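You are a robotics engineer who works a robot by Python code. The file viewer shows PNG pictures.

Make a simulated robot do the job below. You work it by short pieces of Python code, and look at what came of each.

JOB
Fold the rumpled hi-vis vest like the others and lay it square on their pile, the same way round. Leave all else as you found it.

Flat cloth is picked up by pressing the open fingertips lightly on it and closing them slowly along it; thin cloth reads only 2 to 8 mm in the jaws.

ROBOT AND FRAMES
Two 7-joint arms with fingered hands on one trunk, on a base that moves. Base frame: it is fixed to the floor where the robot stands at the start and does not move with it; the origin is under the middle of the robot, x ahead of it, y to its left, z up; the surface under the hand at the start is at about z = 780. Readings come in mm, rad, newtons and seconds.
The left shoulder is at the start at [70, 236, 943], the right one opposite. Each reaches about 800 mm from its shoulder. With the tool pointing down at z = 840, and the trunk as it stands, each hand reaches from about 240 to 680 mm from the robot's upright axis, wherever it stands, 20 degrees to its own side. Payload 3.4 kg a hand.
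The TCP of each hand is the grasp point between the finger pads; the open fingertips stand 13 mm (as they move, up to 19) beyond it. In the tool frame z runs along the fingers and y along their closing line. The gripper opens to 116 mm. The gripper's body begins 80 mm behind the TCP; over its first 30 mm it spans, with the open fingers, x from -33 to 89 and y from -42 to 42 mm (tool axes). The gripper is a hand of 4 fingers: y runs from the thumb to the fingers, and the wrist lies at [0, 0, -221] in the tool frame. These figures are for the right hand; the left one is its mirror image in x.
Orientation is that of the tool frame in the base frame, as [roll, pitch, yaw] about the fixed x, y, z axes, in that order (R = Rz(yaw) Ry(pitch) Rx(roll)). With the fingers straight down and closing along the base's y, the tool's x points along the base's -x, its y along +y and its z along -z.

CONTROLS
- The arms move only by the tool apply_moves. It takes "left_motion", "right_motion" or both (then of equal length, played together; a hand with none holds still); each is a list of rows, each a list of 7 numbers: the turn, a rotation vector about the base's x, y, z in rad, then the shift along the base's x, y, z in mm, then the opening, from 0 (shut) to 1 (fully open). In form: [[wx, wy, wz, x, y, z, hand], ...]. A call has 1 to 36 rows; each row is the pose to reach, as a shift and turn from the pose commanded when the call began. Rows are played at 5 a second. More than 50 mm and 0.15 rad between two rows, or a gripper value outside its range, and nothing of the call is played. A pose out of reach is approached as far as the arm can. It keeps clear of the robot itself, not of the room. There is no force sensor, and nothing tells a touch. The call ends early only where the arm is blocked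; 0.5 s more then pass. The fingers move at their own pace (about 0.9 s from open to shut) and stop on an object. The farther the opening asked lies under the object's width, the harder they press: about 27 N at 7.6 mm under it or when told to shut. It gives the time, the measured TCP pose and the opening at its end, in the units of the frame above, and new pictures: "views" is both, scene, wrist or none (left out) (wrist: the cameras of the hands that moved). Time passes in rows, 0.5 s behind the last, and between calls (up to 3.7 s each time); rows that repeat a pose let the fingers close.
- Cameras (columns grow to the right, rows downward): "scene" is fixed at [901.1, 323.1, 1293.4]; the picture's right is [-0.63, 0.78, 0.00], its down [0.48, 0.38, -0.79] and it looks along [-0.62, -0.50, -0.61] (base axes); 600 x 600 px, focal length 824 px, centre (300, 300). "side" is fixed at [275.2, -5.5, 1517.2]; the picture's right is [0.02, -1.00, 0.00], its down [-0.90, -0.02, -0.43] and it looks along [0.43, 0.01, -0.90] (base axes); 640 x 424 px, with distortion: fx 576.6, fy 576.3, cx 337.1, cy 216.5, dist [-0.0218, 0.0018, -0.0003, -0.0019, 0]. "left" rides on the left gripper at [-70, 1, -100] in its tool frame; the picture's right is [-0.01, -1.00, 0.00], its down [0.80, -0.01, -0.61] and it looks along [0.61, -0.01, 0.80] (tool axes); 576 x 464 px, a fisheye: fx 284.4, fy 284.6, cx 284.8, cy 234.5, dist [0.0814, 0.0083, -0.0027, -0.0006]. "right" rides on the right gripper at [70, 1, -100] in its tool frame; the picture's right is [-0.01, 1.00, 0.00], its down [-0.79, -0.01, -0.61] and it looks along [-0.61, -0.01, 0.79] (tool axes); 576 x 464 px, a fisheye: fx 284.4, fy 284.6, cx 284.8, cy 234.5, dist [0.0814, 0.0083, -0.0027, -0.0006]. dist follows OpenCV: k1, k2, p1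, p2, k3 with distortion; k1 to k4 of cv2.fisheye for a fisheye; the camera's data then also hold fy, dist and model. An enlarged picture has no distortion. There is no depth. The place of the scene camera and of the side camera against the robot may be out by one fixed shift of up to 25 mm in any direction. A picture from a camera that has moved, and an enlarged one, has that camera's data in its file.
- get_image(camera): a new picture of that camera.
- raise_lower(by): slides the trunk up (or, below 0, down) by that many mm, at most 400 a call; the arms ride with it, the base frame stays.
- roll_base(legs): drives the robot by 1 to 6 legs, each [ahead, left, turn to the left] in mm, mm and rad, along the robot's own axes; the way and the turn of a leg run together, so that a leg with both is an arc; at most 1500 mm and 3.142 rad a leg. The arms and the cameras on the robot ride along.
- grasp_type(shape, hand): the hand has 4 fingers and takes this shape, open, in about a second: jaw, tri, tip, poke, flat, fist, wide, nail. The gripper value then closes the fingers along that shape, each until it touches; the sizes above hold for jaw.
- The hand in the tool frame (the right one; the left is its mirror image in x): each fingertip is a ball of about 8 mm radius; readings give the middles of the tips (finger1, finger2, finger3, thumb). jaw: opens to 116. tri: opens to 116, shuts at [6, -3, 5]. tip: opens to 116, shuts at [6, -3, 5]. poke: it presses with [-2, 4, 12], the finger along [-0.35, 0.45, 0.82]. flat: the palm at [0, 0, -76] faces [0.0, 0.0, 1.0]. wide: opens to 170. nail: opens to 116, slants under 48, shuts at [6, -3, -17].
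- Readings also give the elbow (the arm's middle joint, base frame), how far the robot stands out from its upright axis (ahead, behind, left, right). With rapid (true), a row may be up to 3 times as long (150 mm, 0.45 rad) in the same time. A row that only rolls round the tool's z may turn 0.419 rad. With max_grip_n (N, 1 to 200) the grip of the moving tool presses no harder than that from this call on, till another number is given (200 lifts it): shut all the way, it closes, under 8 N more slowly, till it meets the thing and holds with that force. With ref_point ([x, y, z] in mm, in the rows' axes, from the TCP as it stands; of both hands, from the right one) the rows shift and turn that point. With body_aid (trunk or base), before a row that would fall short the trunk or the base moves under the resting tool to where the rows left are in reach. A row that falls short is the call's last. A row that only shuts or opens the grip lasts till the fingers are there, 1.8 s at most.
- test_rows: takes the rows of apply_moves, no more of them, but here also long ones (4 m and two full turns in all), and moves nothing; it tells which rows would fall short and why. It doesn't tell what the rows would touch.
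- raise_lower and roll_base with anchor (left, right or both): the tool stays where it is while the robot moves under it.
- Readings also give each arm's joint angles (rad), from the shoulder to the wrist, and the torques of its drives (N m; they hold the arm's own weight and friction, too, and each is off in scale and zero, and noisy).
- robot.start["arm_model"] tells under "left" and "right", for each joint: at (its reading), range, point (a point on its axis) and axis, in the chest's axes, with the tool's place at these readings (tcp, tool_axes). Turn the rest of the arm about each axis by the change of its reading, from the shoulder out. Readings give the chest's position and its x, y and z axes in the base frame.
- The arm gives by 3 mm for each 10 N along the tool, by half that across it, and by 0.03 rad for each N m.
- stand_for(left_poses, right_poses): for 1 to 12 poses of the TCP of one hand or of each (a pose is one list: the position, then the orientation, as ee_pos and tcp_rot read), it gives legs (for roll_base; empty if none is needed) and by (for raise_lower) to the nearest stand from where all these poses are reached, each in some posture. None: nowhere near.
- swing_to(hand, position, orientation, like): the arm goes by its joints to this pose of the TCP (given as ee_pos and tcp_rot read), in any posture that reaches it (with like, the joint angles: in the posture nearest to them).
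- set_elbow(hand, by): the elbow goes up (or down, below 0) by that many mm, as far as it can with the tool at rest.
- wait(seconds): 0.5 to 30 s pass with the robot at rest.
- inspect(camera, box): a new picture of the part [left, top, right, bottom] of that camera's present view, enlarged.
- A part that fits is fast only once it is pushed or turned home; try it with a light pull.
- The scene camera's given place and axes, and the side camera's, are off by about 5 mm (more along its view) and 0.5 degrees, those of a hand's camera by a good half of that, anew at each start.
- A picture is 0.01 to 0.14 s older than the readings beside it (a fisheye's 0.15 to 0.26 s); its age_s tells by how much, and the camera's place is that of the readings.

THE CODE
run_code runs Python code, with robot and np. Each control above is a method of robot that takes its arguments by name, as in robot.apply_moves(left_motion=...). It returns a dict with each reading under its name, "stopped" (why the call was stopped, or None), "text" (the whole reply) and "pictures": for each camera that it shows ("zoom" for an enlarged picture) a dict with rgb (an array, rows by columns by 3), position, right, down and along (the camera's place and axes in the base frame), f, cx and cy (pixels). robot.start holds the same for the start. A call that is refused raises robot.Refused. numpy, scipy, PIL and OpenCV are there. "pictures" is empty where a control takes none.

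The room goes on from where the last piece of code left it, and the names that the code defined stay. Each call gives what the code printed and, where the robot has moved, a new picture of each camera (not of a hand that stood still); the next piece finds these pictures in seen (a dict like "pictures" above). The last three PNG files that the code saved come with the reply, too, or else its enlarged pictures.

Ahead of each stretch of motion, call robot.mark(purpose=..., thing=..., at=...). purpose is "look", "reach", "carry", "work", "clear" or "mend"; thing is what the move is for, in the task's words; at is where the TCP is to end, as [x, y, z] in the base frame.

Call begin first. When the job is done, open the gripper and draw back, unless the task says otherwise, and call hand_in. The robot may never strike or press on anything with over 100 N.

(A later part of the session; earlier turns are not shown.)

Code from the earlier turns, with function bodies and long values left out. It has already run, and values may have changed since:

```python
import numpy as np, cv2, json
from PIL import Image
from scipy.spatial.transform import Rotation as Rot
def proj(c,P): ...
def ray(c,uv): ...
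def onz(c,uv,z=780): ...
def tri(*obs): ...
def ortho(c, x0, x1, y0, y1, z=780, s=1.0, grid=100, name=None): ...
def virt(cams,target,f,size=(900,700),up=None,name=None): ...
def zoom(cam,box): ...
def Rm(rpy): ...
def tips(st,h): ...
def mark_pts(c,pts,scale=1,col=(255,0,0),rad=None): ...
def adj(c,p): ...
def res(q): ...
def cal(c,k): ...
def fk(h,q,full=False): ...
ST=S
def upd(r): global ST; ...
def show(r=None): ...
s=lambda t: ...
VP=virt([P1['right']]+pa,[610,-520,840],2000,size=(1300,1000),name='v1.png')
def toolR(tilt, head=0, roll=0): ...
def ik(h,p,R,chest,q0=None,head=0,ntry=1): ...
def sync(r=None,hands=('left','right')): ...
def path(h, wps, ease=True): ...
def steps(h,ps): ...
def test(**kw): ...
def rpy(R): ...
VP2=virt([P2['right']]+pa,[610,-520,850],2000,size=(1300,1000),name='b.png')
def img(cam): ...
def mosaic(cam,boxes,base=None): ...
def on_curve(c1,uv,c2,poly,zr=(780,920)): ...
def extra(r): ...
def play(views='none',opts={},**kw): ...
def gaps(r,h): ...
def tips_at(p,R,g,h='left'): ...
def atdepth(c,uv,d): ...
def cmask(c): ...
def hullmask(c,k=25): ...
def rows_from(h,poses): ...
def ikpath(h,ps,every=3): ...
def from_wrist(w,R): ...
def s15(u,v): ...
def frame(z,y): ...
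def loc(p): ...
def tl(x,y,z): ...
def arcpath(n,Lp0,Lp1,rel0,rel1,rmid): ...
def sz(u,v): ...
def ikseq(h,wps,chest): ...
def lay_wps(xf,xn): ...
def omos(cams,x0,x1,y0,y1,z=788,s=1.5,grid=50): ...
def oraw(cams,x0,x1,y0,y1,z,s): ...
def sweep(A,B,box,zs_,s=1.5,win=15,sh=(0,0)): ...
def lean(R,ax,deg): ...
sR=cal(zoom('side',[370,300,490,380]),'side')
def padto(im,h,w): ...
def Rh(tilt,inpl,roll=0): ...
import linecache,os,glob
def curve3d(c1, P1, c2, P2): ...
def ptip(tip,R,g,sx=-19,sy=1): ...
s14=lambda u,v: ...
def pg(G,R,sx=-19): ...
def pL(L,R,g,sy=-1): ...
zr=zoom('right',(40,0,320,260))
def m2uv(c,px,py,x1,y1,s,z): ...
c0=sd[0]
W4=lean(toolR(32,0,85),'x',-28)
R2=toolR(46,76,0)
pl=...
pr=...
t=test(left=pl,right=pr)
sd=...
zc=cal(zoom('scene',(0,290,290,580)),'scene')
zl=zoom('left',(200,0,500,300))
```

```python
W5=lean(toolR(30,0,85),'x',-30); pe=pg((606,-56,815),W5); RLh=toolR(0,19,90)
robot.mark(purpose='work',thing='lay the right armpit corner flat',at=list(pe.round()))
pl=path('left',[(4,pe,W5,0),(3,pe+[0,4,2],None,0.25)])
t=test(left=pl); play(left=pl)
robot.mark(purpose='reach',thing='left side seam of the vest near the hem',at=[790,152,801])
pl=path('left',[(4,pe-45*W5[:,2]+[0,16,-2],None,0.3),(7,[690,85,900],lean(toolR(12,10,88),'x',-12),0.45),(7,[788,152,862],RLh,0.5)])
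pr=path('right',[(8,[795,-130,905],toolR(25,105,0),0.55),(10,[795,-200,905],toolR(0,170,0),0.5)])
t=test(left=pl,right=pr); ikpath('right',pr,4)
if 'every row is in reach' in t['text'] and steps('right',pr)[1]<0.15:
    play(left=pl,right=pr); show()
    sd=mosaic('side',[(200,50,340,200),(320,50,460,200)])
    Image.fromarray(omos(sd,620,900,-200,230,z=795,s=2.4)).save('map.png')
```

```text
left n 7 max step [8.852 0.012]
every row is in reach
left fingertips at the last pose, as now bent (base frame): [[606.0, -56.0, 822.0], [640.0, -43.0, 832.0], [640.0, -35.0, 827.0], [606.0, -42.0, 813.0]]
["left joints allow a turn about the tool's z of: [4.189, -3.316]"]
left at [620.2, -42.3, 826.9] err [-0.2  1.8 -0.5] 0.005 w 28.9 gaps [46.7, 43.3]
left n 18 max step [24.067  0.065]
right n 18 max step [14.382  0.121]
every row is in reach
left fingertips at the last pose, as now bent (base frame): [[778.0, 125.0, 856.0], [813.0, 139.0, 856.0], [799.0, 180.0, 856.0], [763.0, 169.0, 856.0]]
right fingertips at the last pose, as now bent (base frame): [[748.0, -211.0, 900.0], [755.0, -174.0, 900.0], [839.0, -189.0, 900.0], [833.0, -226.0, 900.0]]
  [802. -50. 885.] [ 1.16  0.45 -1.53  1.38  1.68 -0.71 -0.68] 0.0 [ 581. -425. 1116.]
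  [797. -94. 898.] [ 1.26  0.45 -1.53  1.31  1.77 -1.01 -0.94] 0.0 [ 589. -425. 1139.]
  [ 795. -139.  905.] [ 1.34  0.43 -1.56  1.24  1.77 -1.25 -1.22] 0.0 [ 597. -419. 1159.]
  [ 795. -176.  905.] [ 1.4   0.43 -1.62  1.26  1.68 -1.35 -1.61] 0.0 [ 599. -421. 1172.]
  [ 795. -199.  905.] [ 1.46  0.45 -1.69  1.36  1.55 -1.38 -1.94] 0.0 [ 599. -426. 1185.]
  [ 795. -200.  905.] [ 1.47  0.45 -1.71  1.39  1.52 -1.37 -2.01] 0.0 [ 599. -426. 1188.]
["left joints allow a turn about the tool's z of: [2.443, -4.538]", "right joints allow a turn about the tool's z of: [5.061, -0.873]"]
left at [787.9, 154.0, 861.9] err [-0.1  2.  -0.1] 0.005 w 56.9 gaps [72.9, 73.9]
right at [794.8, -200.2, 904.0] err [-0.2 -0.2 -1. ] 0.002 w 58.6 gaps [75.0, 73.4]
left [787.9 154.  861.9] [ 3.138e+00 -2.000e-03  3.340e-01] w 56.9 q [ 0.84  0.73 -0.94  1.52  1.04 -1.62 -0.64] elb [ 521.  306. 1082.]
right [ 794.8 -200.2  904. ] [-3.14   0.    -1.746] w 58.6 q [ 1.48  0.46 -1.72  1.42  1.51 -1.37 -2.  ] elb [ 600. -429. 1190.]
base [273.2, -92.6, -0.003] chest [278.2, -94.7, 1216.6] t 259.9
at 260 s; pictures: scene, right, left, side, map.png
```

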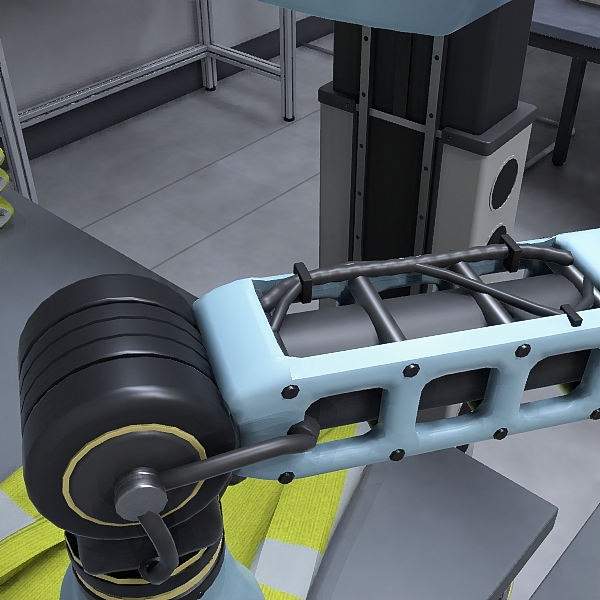

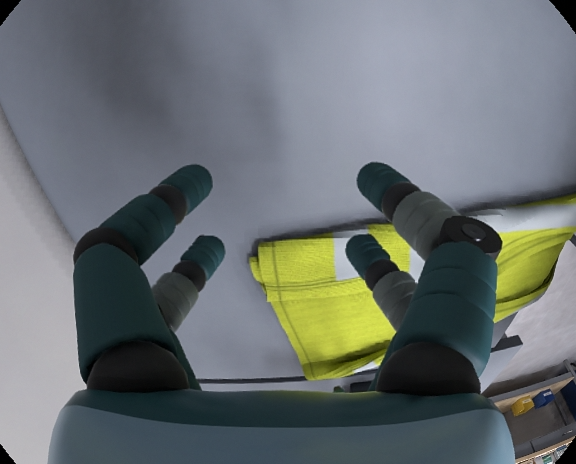

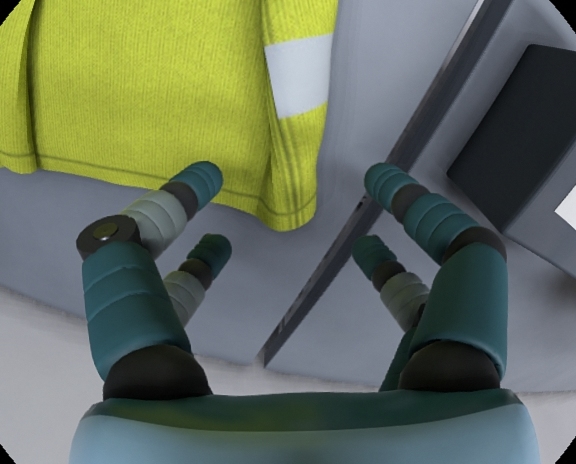

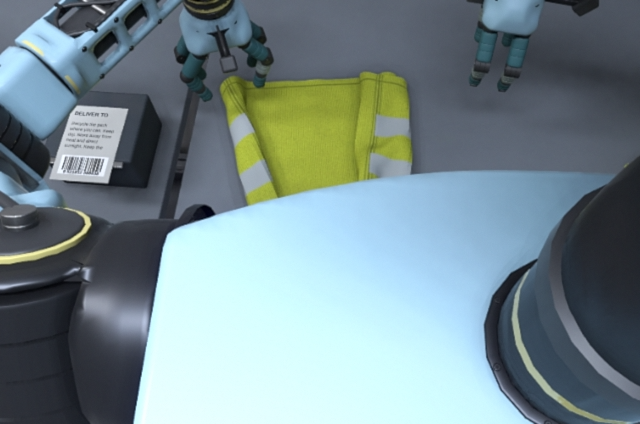

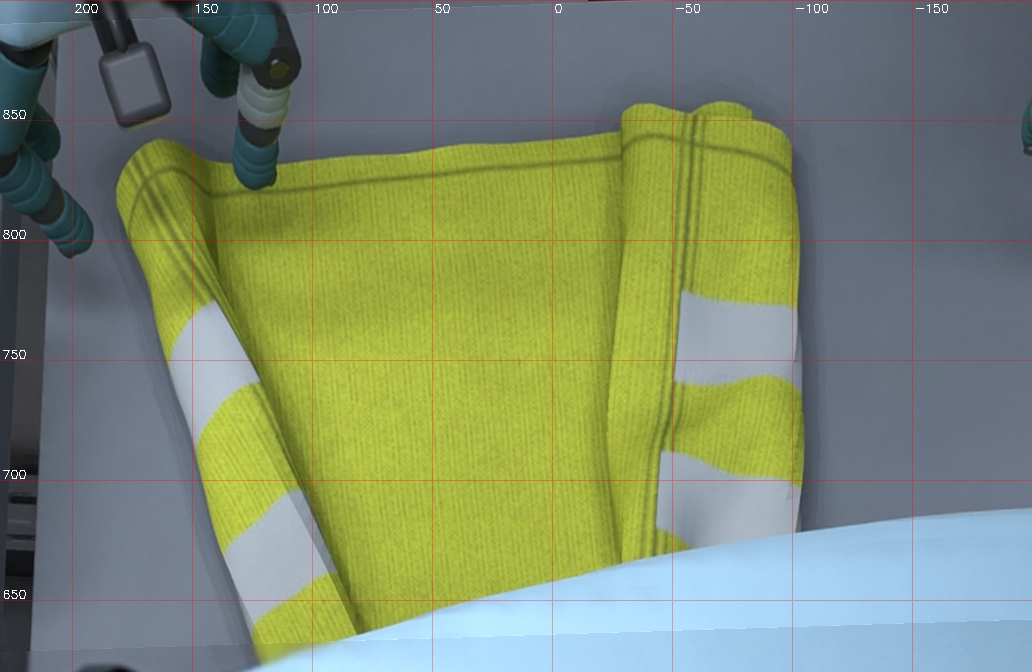

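```python
pl=path('left',[(5,[790,151,801],RLh,0.42),(6,None,None,0.0),(2,None,None,0.0)],ease=False)
pl[:5]=path('left',[(5,[790,151,801],RLh,0.42)])
t=test(left=pl)
if 'every row is in reach' in t['text']:
    play(left=pl); print(ST['left_fingertips'])
    zl=zoom('left',(190,90,390,290)); zs=cal(zoom('side',(180,50,300,150)),'side')
    Image.fromarray(np.hstack([np.pad(zs['rgb'],((0,576-zs['rgb'].shape[0]),(0,0),(0,0))),zl['rgb']])).save('z1.png')
```

```text
left n 13 max step [18.068  0.   ]
every row is in reach
left fingertips at the last pose, as now bent (base frame): [[784.0, 111.0, 795.0], [820.0, 124.0, 795.0], [796.0, 194.0, 795.0], [761.0, 180.0, 795.0]]
["left joints allow a turn about the tool's z of: [2.269, -4.363]"]
left at [789.8, 152.5, 799.7] err [-0.2  1.5 -1.3] 0.005 w 17.4 gaps [18.6, 16.2]
[[-19.1, 6.8, 0.5], [19.5, 8.4, 2.0], [18.8, -7.8, 1.0], [-19.0, -11.7, 2.1]]
at 263 s; pictures: scene, left, side, z1.png
```

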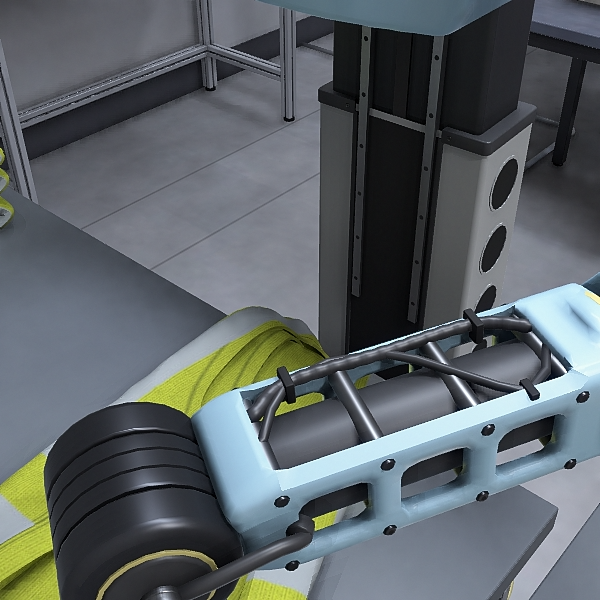

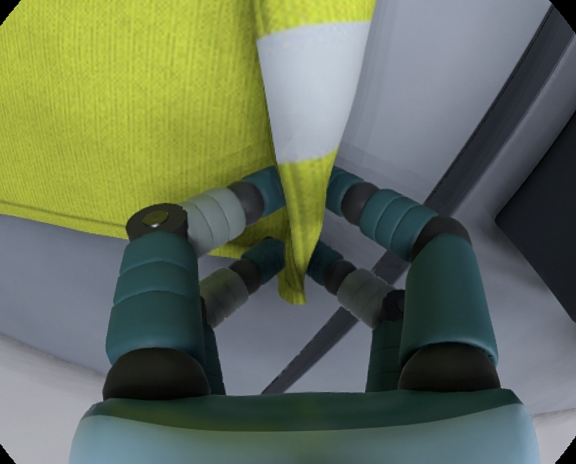

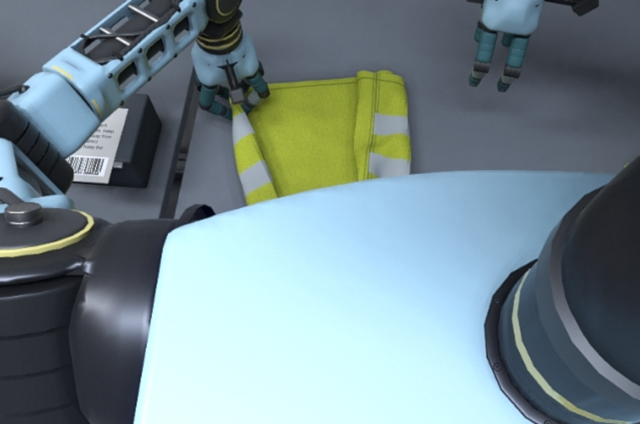

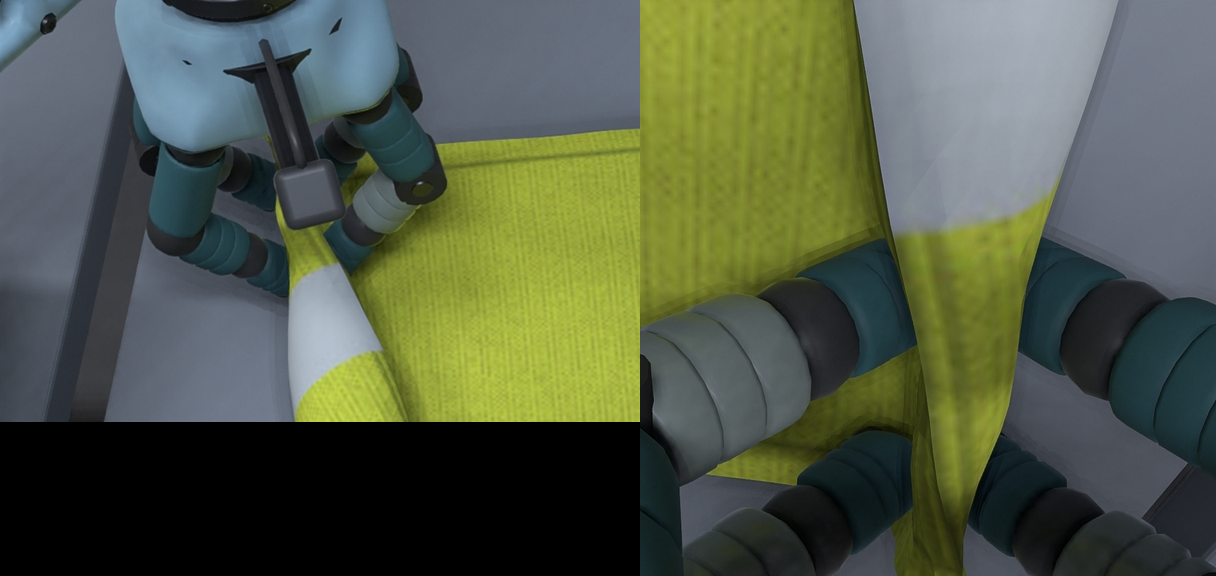

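```python
Ra=lean(toolR(0,12,90),'x',8); Rb=lean(toolR(0,4,90),'x',20); Rc_=lean(toolR(0,-2,90),'x',31)
robot.mark(purpose='work',thing='fold the left side of the vest in',at=[797,72,817])
pl=path('left',[(4,[792,140,832],Ra,0),(4,[795,102,838],Rb,0),(5,[797,72,817],Rc_,0)])
t=test(left=pl); ikpath('left',pl,4)
if 'every row is in reach' in t['text']:
    play(left=pl)
    sd=mosaic('side',[(200,50,340,200),(320,50,460,200)])
    cl=img('left')[0]
    Image.fromarray(np.hstack([omos(sd,620,900,-150,200,z=793,s=2),omos([cl],620,900,-150,200,z=793,s=2)])).save('map.png')
```

```text
left n 13 max step [11.367  0.063]
every row is in reach
left fingertips at the last pose, as now bent (base frame): [[778.0, 69.0, 814.0], [816.0, 66.0, 810.0], [817.0, 81.0, 820.0], [779.0, 85.0, 821.0]]
  [790. 150. 805.] [ 0.8   0.64 -1.    1.37  0.96 -1.51 -0.7 ] 0.0 [ 524.  286. 1066.]
  [793. 133. 834.] [ 0.9   0.57 -1.09  1.39  0.87 -1.67 -0.7 ] 0.0 [ 545.  267. 1076.]
  [796.  94. 836.] [ 0.98  0.37 -1.23  1.25  0.76 -1.78 -0.72] 0.0 [ 572.  214. 1079.]
  [797.  72. 817.] [ 1.01  0.18 -1.35  1.03  0.68 -1.79 -0.77] 0.0 [ 581.  162. 1077.]
  [797.  72. 817.] [ 1.01  0.18 -1.35  1.03  0.68 -1.79 -0.77] 0.0 [ 581.  162. 1077.]
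["left joints allow a turn about the tool's z of: [2.269, -4.189]"]
left at [796.9, 71.2, 818.1] err [-0.1 -0.8  1.1] 0.003 w 15.8 gaps [17.0, 17.6]
at 267 s; pictures: scene, left, side, map.png
```

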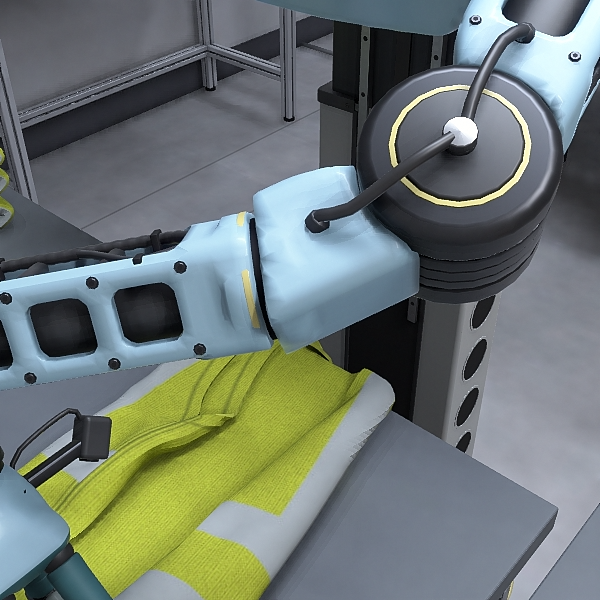

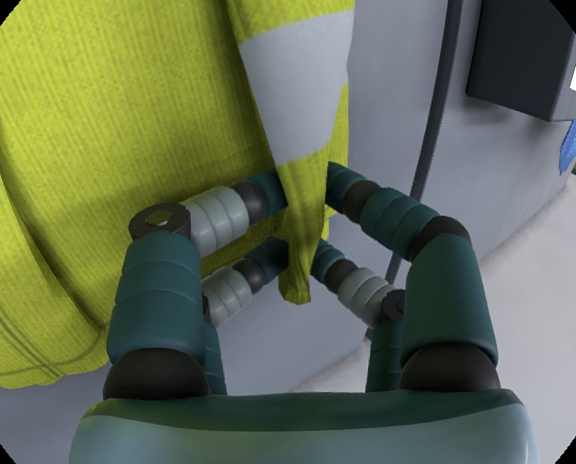

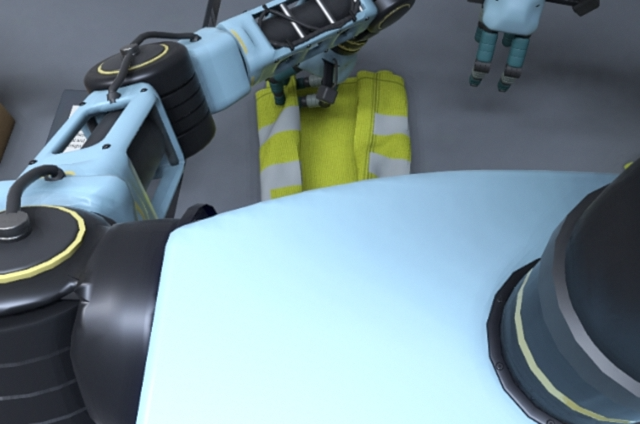

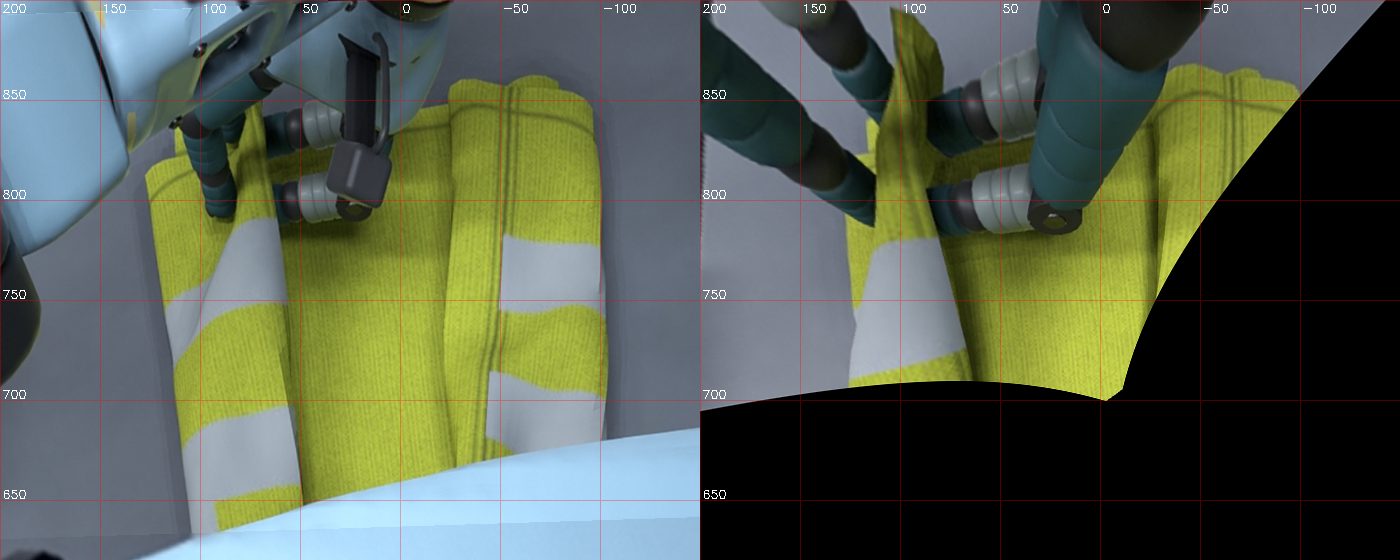

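```python
pe=np.array([801,61,814.])
pl=path('left',[(3,pe,Rc_,0),(3,pe+[0,-4,2],None,0.24)])
play(left=pl)
robot.mark(purpose='reach',thing='hem of the vest',at=[810,92,797])
pl=path('left',[(4,pe-40*Rc_[:,2]+[0,-14,0],lean(toolR(0,-2,90),'x',26),0.3),(7,[790,85,900],lean(toolR(0,-40,90),'x',8),0.45),(7,[785,110,935],toolR(0,4,180),0.5)])
t=test(left=pl); ikpath('left',pl,4)
if 'every row is in reach' in t['text'] and steps('left',pl)[1]<0.15:
    play(left=pl); show()
    sd=mosaic('side',[(200,50,340,200),(320,50,460,200)])
    cl=img('left')[0]; cr=img('right')[0]
    Image.fromarray(np.hstack([omos(sd,380,900,-170,170,z=793,s=1.6),omos([cl],380,900,-170,170,z=793,s=1.6),omos([cr],380,900,-170,170,z=793,s=1.6)])).save('map.png')
```

```text
["left joints allow a turn about the tool's z of: [2.269, -4.189]"]
left at [801.4, 59.0, 816.7] err [0.4 2.  0.7] 0.006 w 29.1 gaps [44.7, 44.0]
left n 18 max step [14.944  0.116]
every row is in reach
left fingertips at the last pose, as now bent (base frame): [[761.0, 129.0, 929.0], [765.0, 91.0, 929.0], [808.0, 94.0, 930.0], [806.0, 132.0, 929.0]]
  [801.  52. 820.] [ 1.02  0.12 -1.33  0.96  0.67 -1.78 -0.78] 0.0 [ 583.  144. 1080.]
  [801.  29. 856.] [ 1.05  0.17 -1.27  1.12  0.75 -1.83 -0.85] 0.0 [ 587.  160. 1089.]
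  [793.  68. 887.] [ 1.04  0.45 -1.18  1.43  0.92 -1.79 -1.23] 0.0 [ 574.  235. 1098.]
  [788.  95. 913.] [ 1.05  0.61 -1.13  1.55  1.07 -1.75 -1.69] 0.0 [ 559.  276. 1111.]
  [785. 109. 934.] [ 1.08  0.7  -1.1   1.6   1.19 -1.72 -2.18] 0.0 [ 550.  298. 1124.]
  [785. 110. 935.] [ 1.08  0.71 -1.1   1.59  1.21 -1.71 -2.31] 0.0 [ 549.  300. 1125.]
["left joints allow a turn about the tool's z of: [0.698, -5.411]"]
left at [785.0, 111.5, 934.9] err [ 0.   1.5 -0.1] 0.002 w 57.1 gaps [74.7, 73.3]
left [785.  111.5 934.9] [ 3.141e+00  2.000e-03 -1.502e+00] w 57.1 q [ 1.1   0.74 -1.12  1.61  1.23 -1.7  -2.3 ] elb [ 548.  302. 1129.]
right [ 794.8 -200.5  904.3] [ 3.142  0.    -1.748] w 58.6 q [ 1.48  0.46 -1.72  1.42  1.51 -1.37 -2.  ] elb [ 600. -429. 1190.]
base [273.2, -92.6, -0.003] chest [278.4, -94.4, 1216.7] t 273.8
at 274 s; pictures: scene, left, side, map.png
```

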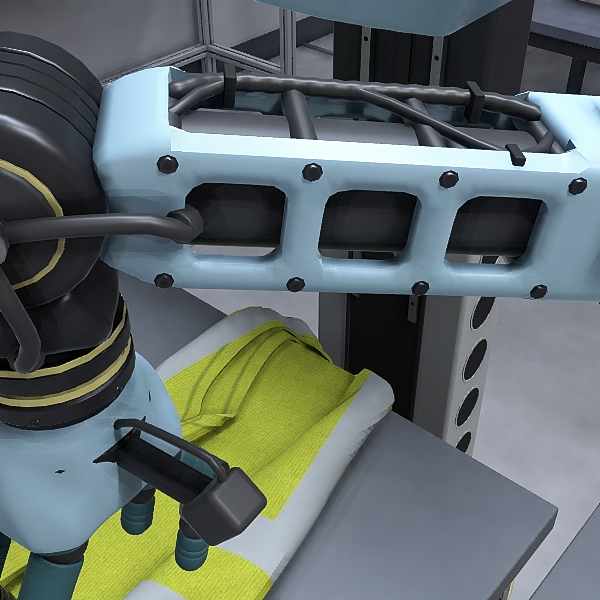

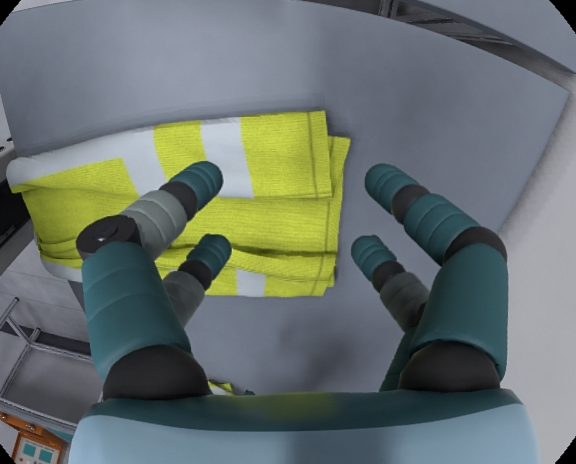

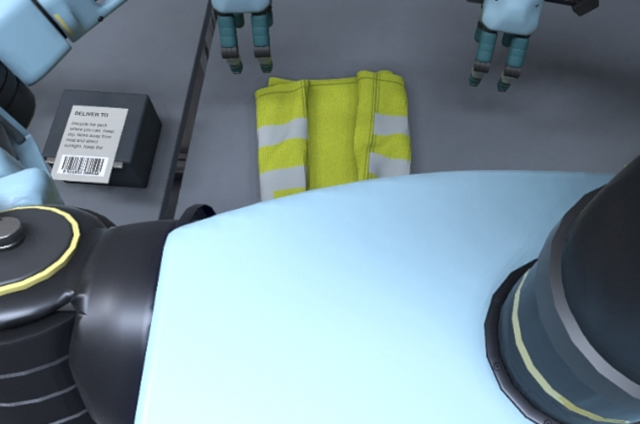

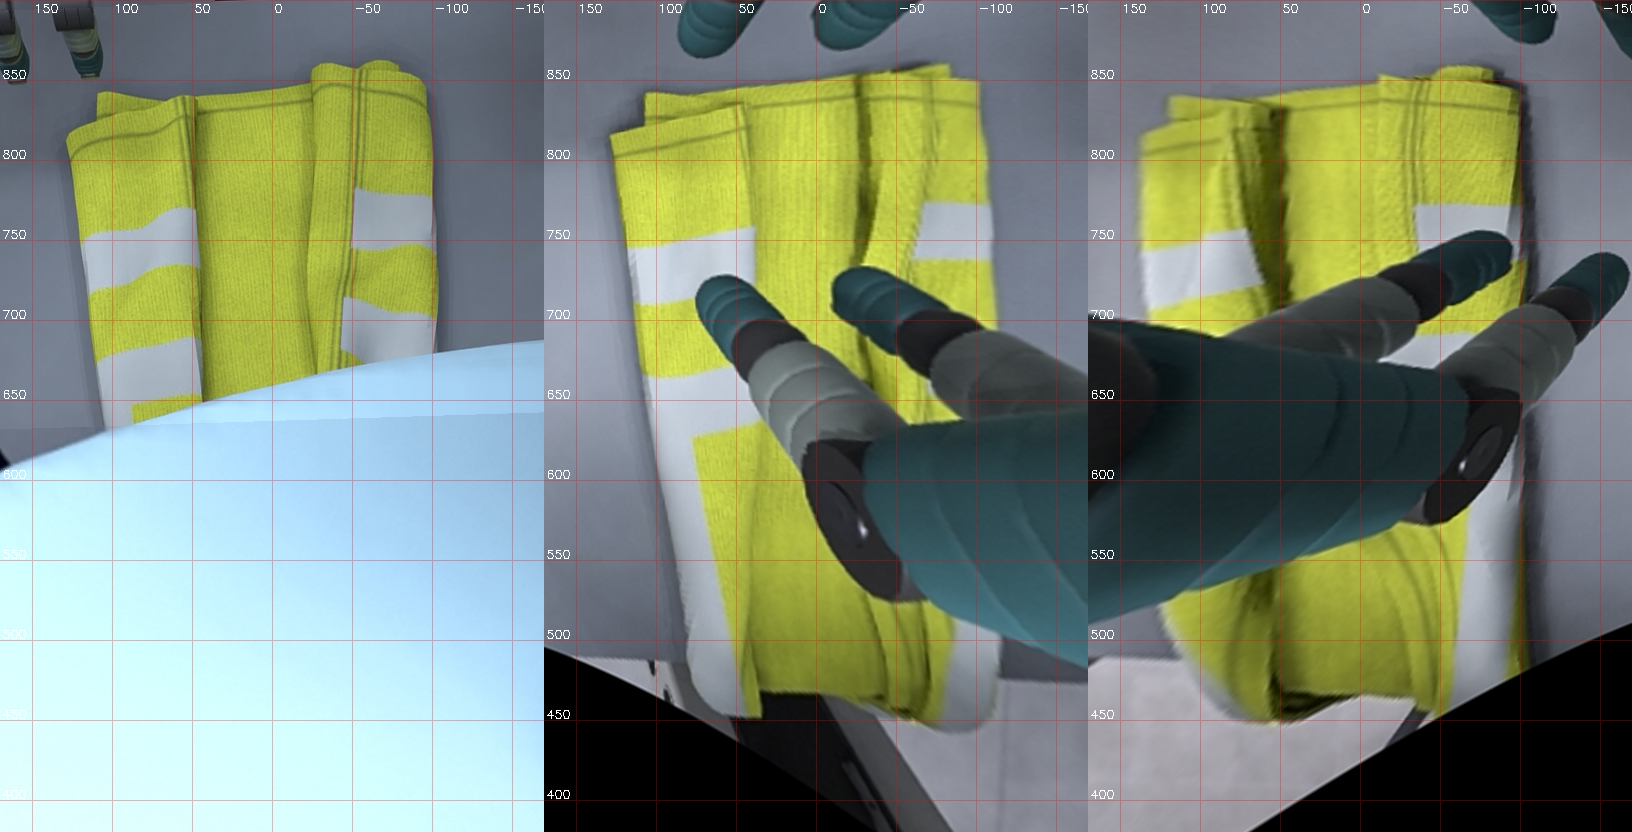

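```python
zc=cal(zoom('scene',(150,285,420,555)),'scene'); Image.fromarray(cv2.resize(zc['rgb'],None,fx=1.5,fy=1.5,interpolation=cv2.INTER_CUBIC)).save('z3.png')
zl=zoom('left',(220,95,400,305)); Image.fromarray(cv2.resize(zl['rgb'],None,fx=1.5,fy=1.5,interpolation=cv2.INTER_CUBIC)).save('z1.png')
zr=zoom('right',(230,220,400,390)); Image.fromarray(cv2.resize(zr['rgb'],None,fx=1.5,fy=1.5,interpolation=cv2.INTER_CUBIC)).save('z2.png')
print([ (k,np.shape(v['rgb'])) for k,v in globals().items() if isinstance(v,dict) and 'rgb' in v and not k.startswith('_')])
print(glob.glob('*.png'))
```

```text
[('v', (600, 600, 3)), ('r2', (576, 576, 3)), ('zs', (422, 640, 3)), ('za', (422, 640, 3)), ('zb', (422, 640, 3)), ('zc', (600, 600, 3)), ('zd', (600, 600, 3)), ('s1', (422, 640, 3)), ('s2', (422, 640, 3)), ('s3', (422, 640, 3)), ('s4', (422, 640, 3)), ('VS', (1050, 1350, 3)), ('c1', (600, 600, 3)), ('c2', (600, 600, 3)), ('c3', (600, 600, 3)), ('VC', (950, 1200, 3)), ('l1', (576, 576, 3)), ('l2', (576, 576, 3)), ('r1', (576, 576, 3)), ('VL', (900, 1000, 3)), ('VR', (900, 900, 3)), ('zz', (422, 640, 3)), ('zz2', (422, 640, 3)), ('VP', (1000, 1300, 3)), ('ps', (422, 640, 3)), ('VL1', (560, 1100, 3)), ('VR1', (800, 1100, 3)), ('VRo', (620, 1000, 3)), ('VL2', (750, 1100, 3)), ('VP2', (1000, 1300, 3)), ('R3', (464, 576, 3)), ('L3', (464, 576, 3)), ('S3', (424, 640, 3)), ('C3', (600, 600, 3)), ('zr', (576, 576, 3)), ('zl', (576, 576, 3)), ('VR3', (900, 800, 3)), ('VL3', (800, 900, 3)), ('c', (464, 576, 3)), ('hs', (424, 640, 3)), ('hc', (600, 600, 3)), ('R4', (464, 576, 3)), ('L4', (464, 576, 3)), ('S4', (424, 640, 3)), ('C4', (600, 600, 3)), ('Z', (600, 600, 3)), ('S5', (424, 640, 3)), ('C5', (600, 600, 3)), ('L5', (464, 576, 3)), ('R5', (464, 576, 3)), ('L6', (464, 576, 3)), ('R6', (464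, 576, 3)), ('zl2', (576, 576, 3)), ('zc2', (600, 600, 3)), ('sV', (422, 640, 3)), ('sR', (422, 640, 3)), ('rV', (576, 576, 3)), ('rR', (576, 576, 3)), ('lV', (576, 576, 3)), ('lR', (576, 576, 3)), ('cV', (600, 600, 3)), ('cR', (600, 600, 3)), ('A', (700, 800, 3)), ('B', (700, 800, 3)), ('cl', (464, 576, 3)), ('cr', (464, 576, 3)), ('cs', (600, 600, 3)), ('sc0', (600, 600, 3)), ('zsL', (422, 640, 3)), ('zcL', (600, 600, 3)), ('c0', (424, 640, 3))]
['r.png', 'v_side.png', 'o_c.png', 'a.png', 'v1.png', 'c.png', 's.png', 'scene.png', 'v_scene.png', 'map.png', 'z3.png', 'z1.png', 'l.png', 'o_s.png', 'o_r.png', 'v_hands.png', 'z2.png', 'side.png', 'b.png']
at 274 s; pictures: z3.png, z1.png, z2.png
```

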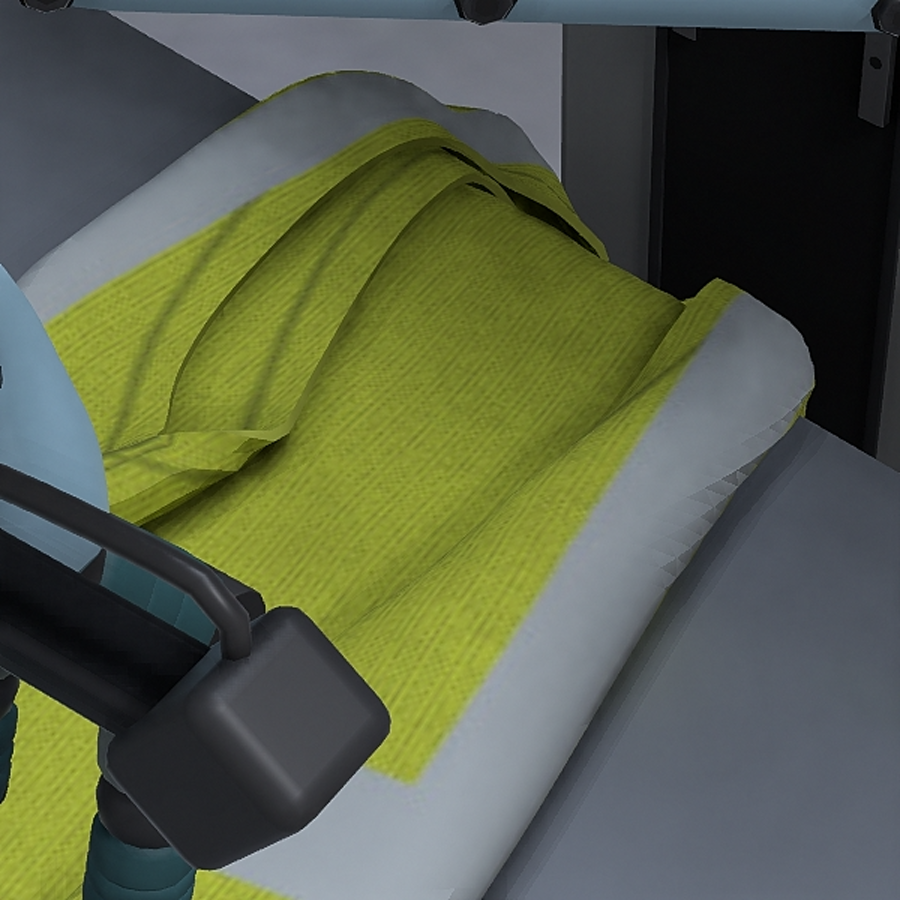

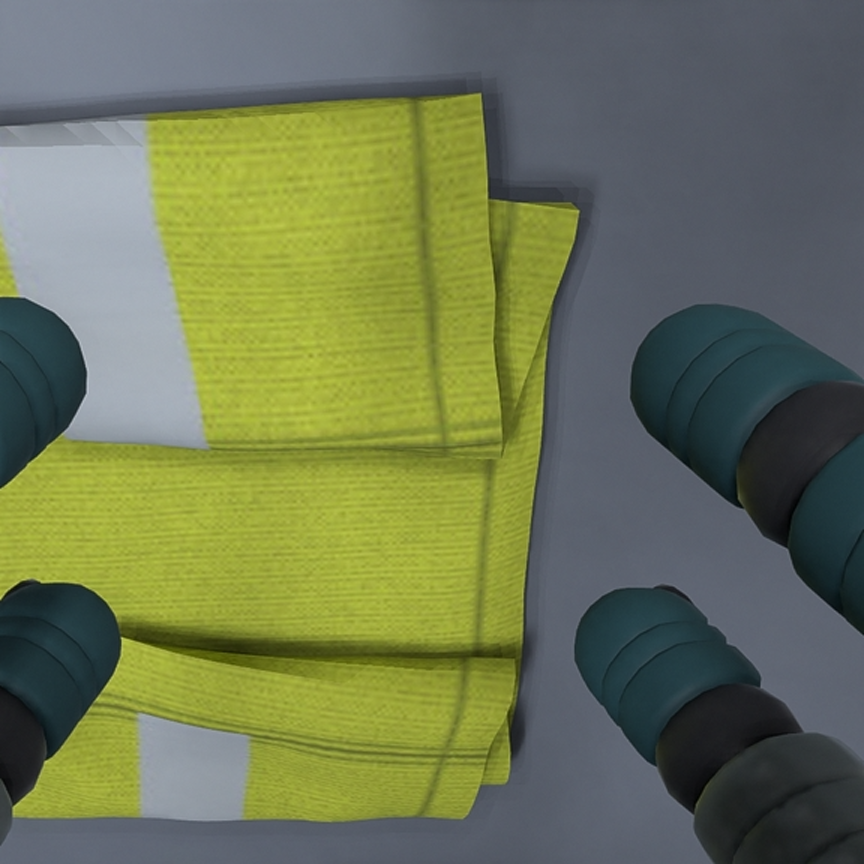

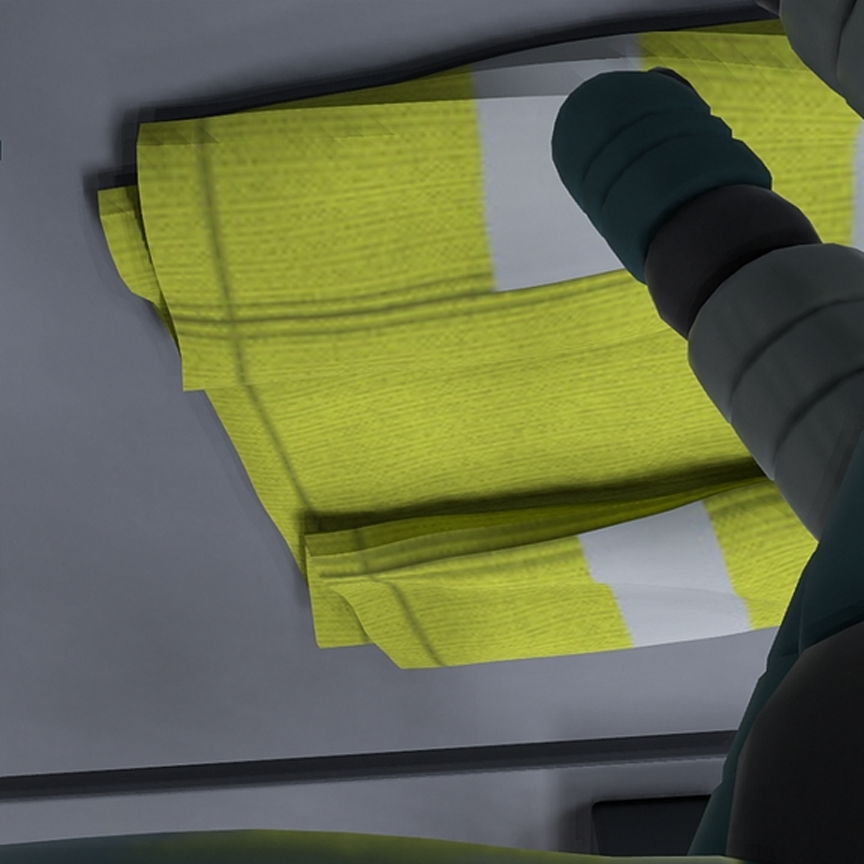

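```python
Image.fromarray(VP2['rgb']).save('z1.png'); Image.fromarray(VP['rgb']).save('z2.png')
Image.fromarray(omos([sR],430,780,-680,-360,z=868,s=2.6)).save('z3.png')
```

```text
at 274 s; pictures: z1.png, z2.png, z3.png
```

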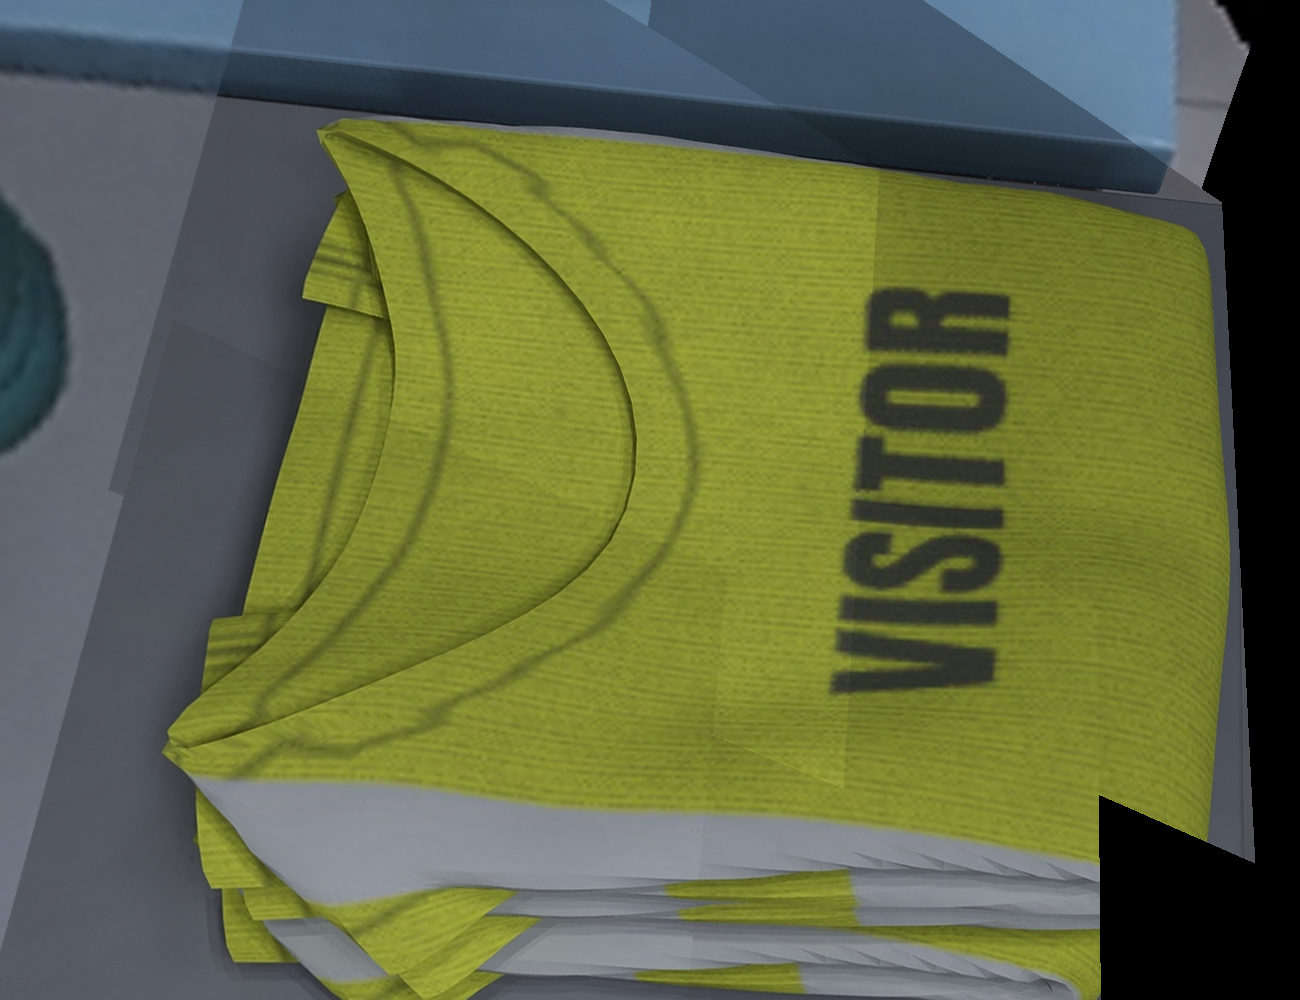

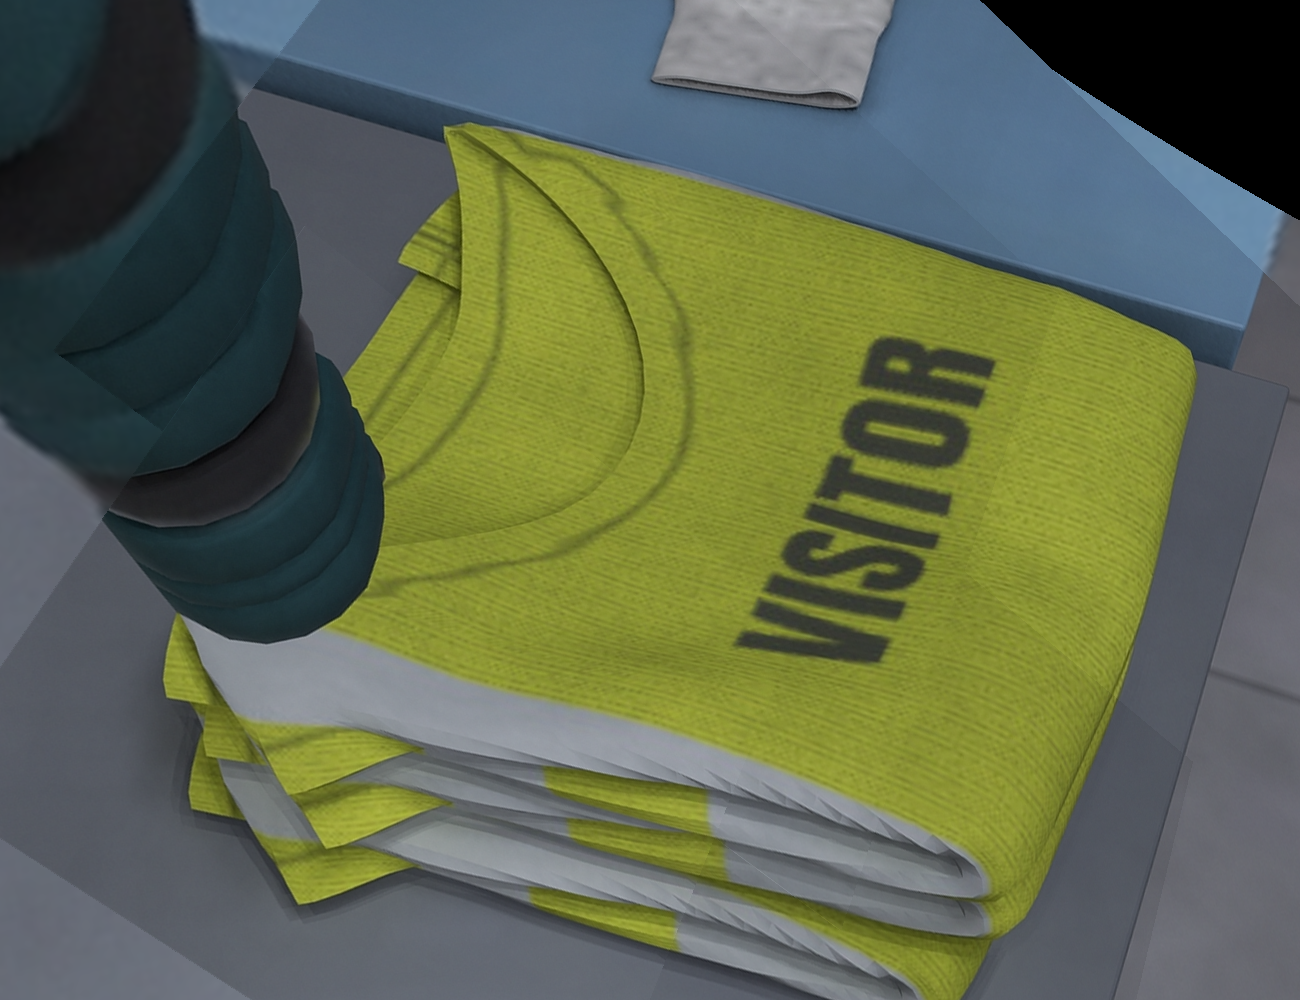

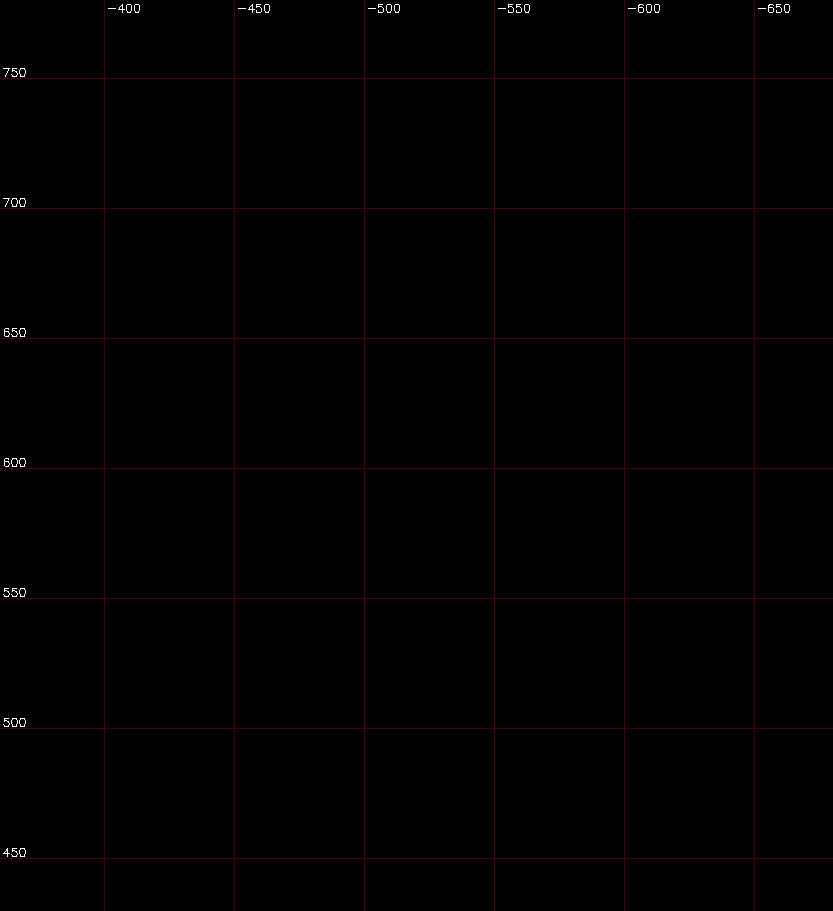

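```python
def RH(tilt,side,out=4,head=4):  # roll 180 (cameras outward), leaning outward
    return Rot.from_euler('z',head,degrees=True).as_matrix()@lean(lean(toolR(0,0,180),'x',-side*out),'y',-tilt)
print(RH(40,1)[:,2],RH(40,-1)[:,2])
GL=np.array([808.5,87,796.5]); GR=np.array([828,-60,796.5])
pl=path('left',[(5,[800,95,880],RH(0,1),0.53),(4,GL+[0,0,32],None,None)])
pr=path('right',[(5,[818,-100,880],lean(toolR(0,180,0),'x',4),0.53),(4,GR+[0,0,32],RH(0,-1),None)])
t=test(left=pl,right=pr); ikpath('right',pr,4); ikpath('left',pl,4)
print(tips_at(GL,RH(0,1),0.53).round(),tips_at(GR,RH(0,-1),0.53).round())
ch=np.array(ST['chest position'])
print(ik('right',GR,RH(0,-1),ch)); print(ik('left',GL,RH(0,1),ch))
```

```text
[ 0.64452579 -0.02485718 -0.7641784 ] [ 0.63479386  0.11431592 -0.7641784 ]
left n 9 max step [1.738e+01 1.400e-02]
right n 9 max step [27.701  0.038]
every row is in reach
left fingertips at the last pose, as now bent (base frame): [[771.0, 104.0, 822.0], [773.0, 67.0, 824.0], [846.0, 72.0, 825.0], [844.0, 109.0, 821.0]]
right fingertips at the last pose, as now bent (base frame): [[790.0, -81.0, 822.0], [789.0, -43.0, 826.0], [862.0, -38.0, 825.0], [865.0, -76.0, 822.0]]
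  [ 797. -192.  904.] [ 1.47  0.44 -1.71  1.39  1.52 -1.36 -2.04] 0.0 [ 603. -422. 1187.]
  [ 818. -100.  880.] [ 1.39  0.12 -1.69  1.02  1.54 -1.31 -2.23] 0.0 [ 615. -334. 1166.]
  [828. -60. 828.] [ 1.27 -0.19 -1.7   0.53  1.54 -1.24 -2.48] 0.0 [ 596. -252. 1137.]
  [828. -60. 828.] [ 1.27 -0.19 -1.7   0.53  1.54 -1.24 -2.48] 0.0 [ 596. -252. 1137.]
  [786. 109. 931.] [ 1.09  0.72 -1.12  1.59  1.23 -1.68 -2.31] 0.0 [ 549.  302. 1126.]
  [800.  95. 880.] [ 1.02  0.65 -1.14  1.46  1.19 -1.54 -2.37] 0.0 [ 551.  287. 1107.]
  [808.  87. 828.] [ 0.98  0.57 -1.19  1.31  1.14 -1.43 -2.42] 0.0 [ 554.  267. 1090.]
  [808.  87. 828.] [ 0.98  0.57 -1.19  1.31  1.14 -1.43 -2.42] 0.0 [ 554.  267. 1090.]
[[769. 103. 790.]
 [772.  65. 793.]
 [848.  70. 793.]
 [845. 108. 790.]] [[789. -43. 793.]
 [791. -81. 790.]
 [867. -76. 790.]
 [865. -38. 793.]]
(array([ 1.1894221 , -0.34787525, -1.69117258,  0.20297149,  1.5469294 ,
       -1.18700007, -2.6462949 ]), np.float64(1.672344316725374), array([ 573.94055168, -210.63371734, 1122.52041921]))
(array([ 0.94191057,  0.5364537 , -1.20615315,  1.22828516,  1.12054343,
       -1.36489521, -2.44791898]), np.float64(0.0017159871936027573), array([ 552.94333105,  258.395269  , 1079.65600982]))
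at 274 s; pictures: scene, side
```

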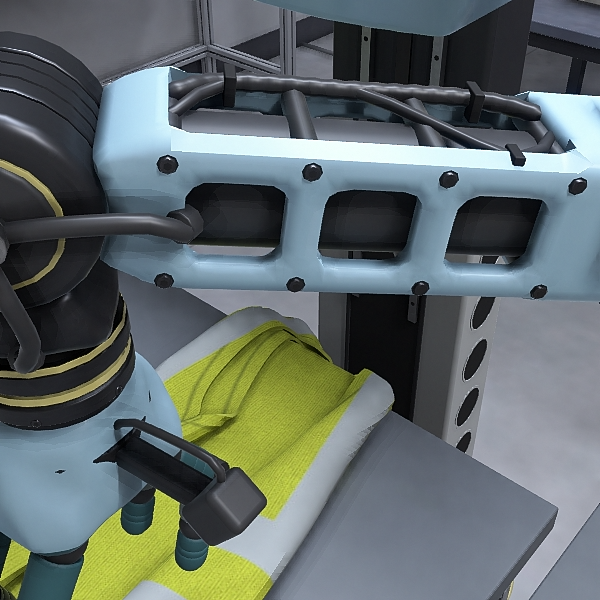

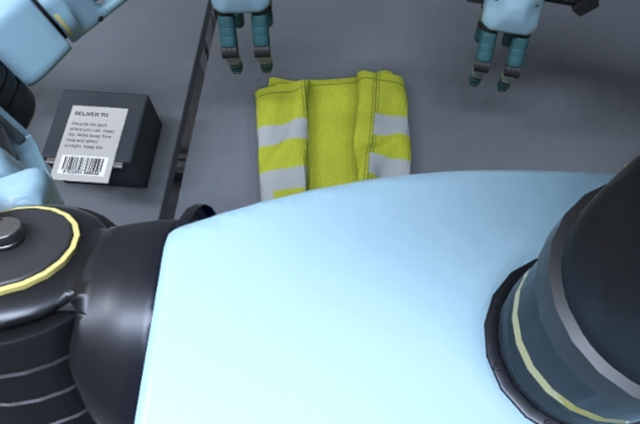

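```python
robot.mark(purpose='reach',thing='both hem corners of the vest',at=[808,87,797])
pl=path('left',[(7,GL+[0,0,133],RH(0,1),0.53)])
pr=path('right',[(7,GR+[0,0,133],RH(0,-1),0.53)])
t=test(left=pl,right=pr)
if 'every row is in reach' in t['text']:
    play(left=pl,right=pr)
    upd(robot.raise_lower(by=-98)); show(); sync()
    zl=zoom('left',(170,60,420,310)); zr=zoom('right',(170,60,420,310))
    Image.fromarray(np.hstack([mark_pts(zl,list(tips_at(GL,RH(0,1),0.53))+list(tips(ST,'left')),rad=8),mark_pts(zr,list(tips_at(GR,RH(0,-1),0.53))+list(tips(ST,'right')),rad=8)])).save('z1.png')
```

```text
left n 7 max step [7.096 0.01 ]
right n 7 max step [31.053  0.036]
every row is in reach
left fingertips at the last pose, as now bent (base frame): [[771.0, 104.0, 923.0], [773.0, 67.0, 925.0], [846.0, 72.0, 926.0], [844.0, 109.0, 922.0]]
right fingertips at the last pose, as now bent (base frame): [[790.0, -81.0, 923.0], [789.0, -43.0, 927.0], [862.0, -38.0, 926.0], [865.0, -76.0, 923.0]]
["left joints allow a turn about the tool's z of: [0.698, -5.585]", "right joints allow a turn about the tool's z of: [5.236, -0.524]"]
left at [809.3, 87.5, 928.0] err [ 0.8  0.5 -1.5] 0.004 w 60.3 gaps [75.7, 74.9]
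right at [826.1, -59.9, 929.4] err [-1.9  0.1 -0.1] 0.004 w 59.9 gaps [76.3, 75.4]
left [808.8  88.6 831.1] [ 3.138 -0.07  -1.502] w 60.3 q [ 1.12  0.65 -1.12  1.48  1.25 -1.64 -2.34] elb [ 558.  284. 1025.]
right [826.4 -58.6 831.5] [-3.141  0.074 -1.502] w 59.9 q [ 1.48 -0.03 -1.64  0.87  1.59 -1.4  -2.32] elb [ 611. -296. 1089.]
base [273.2, -92.6, -0.003] chest [278.0, -94.2, 1118.4] t 278.5
at 278 s; pictures: scene, right, left, side, z1.png
```

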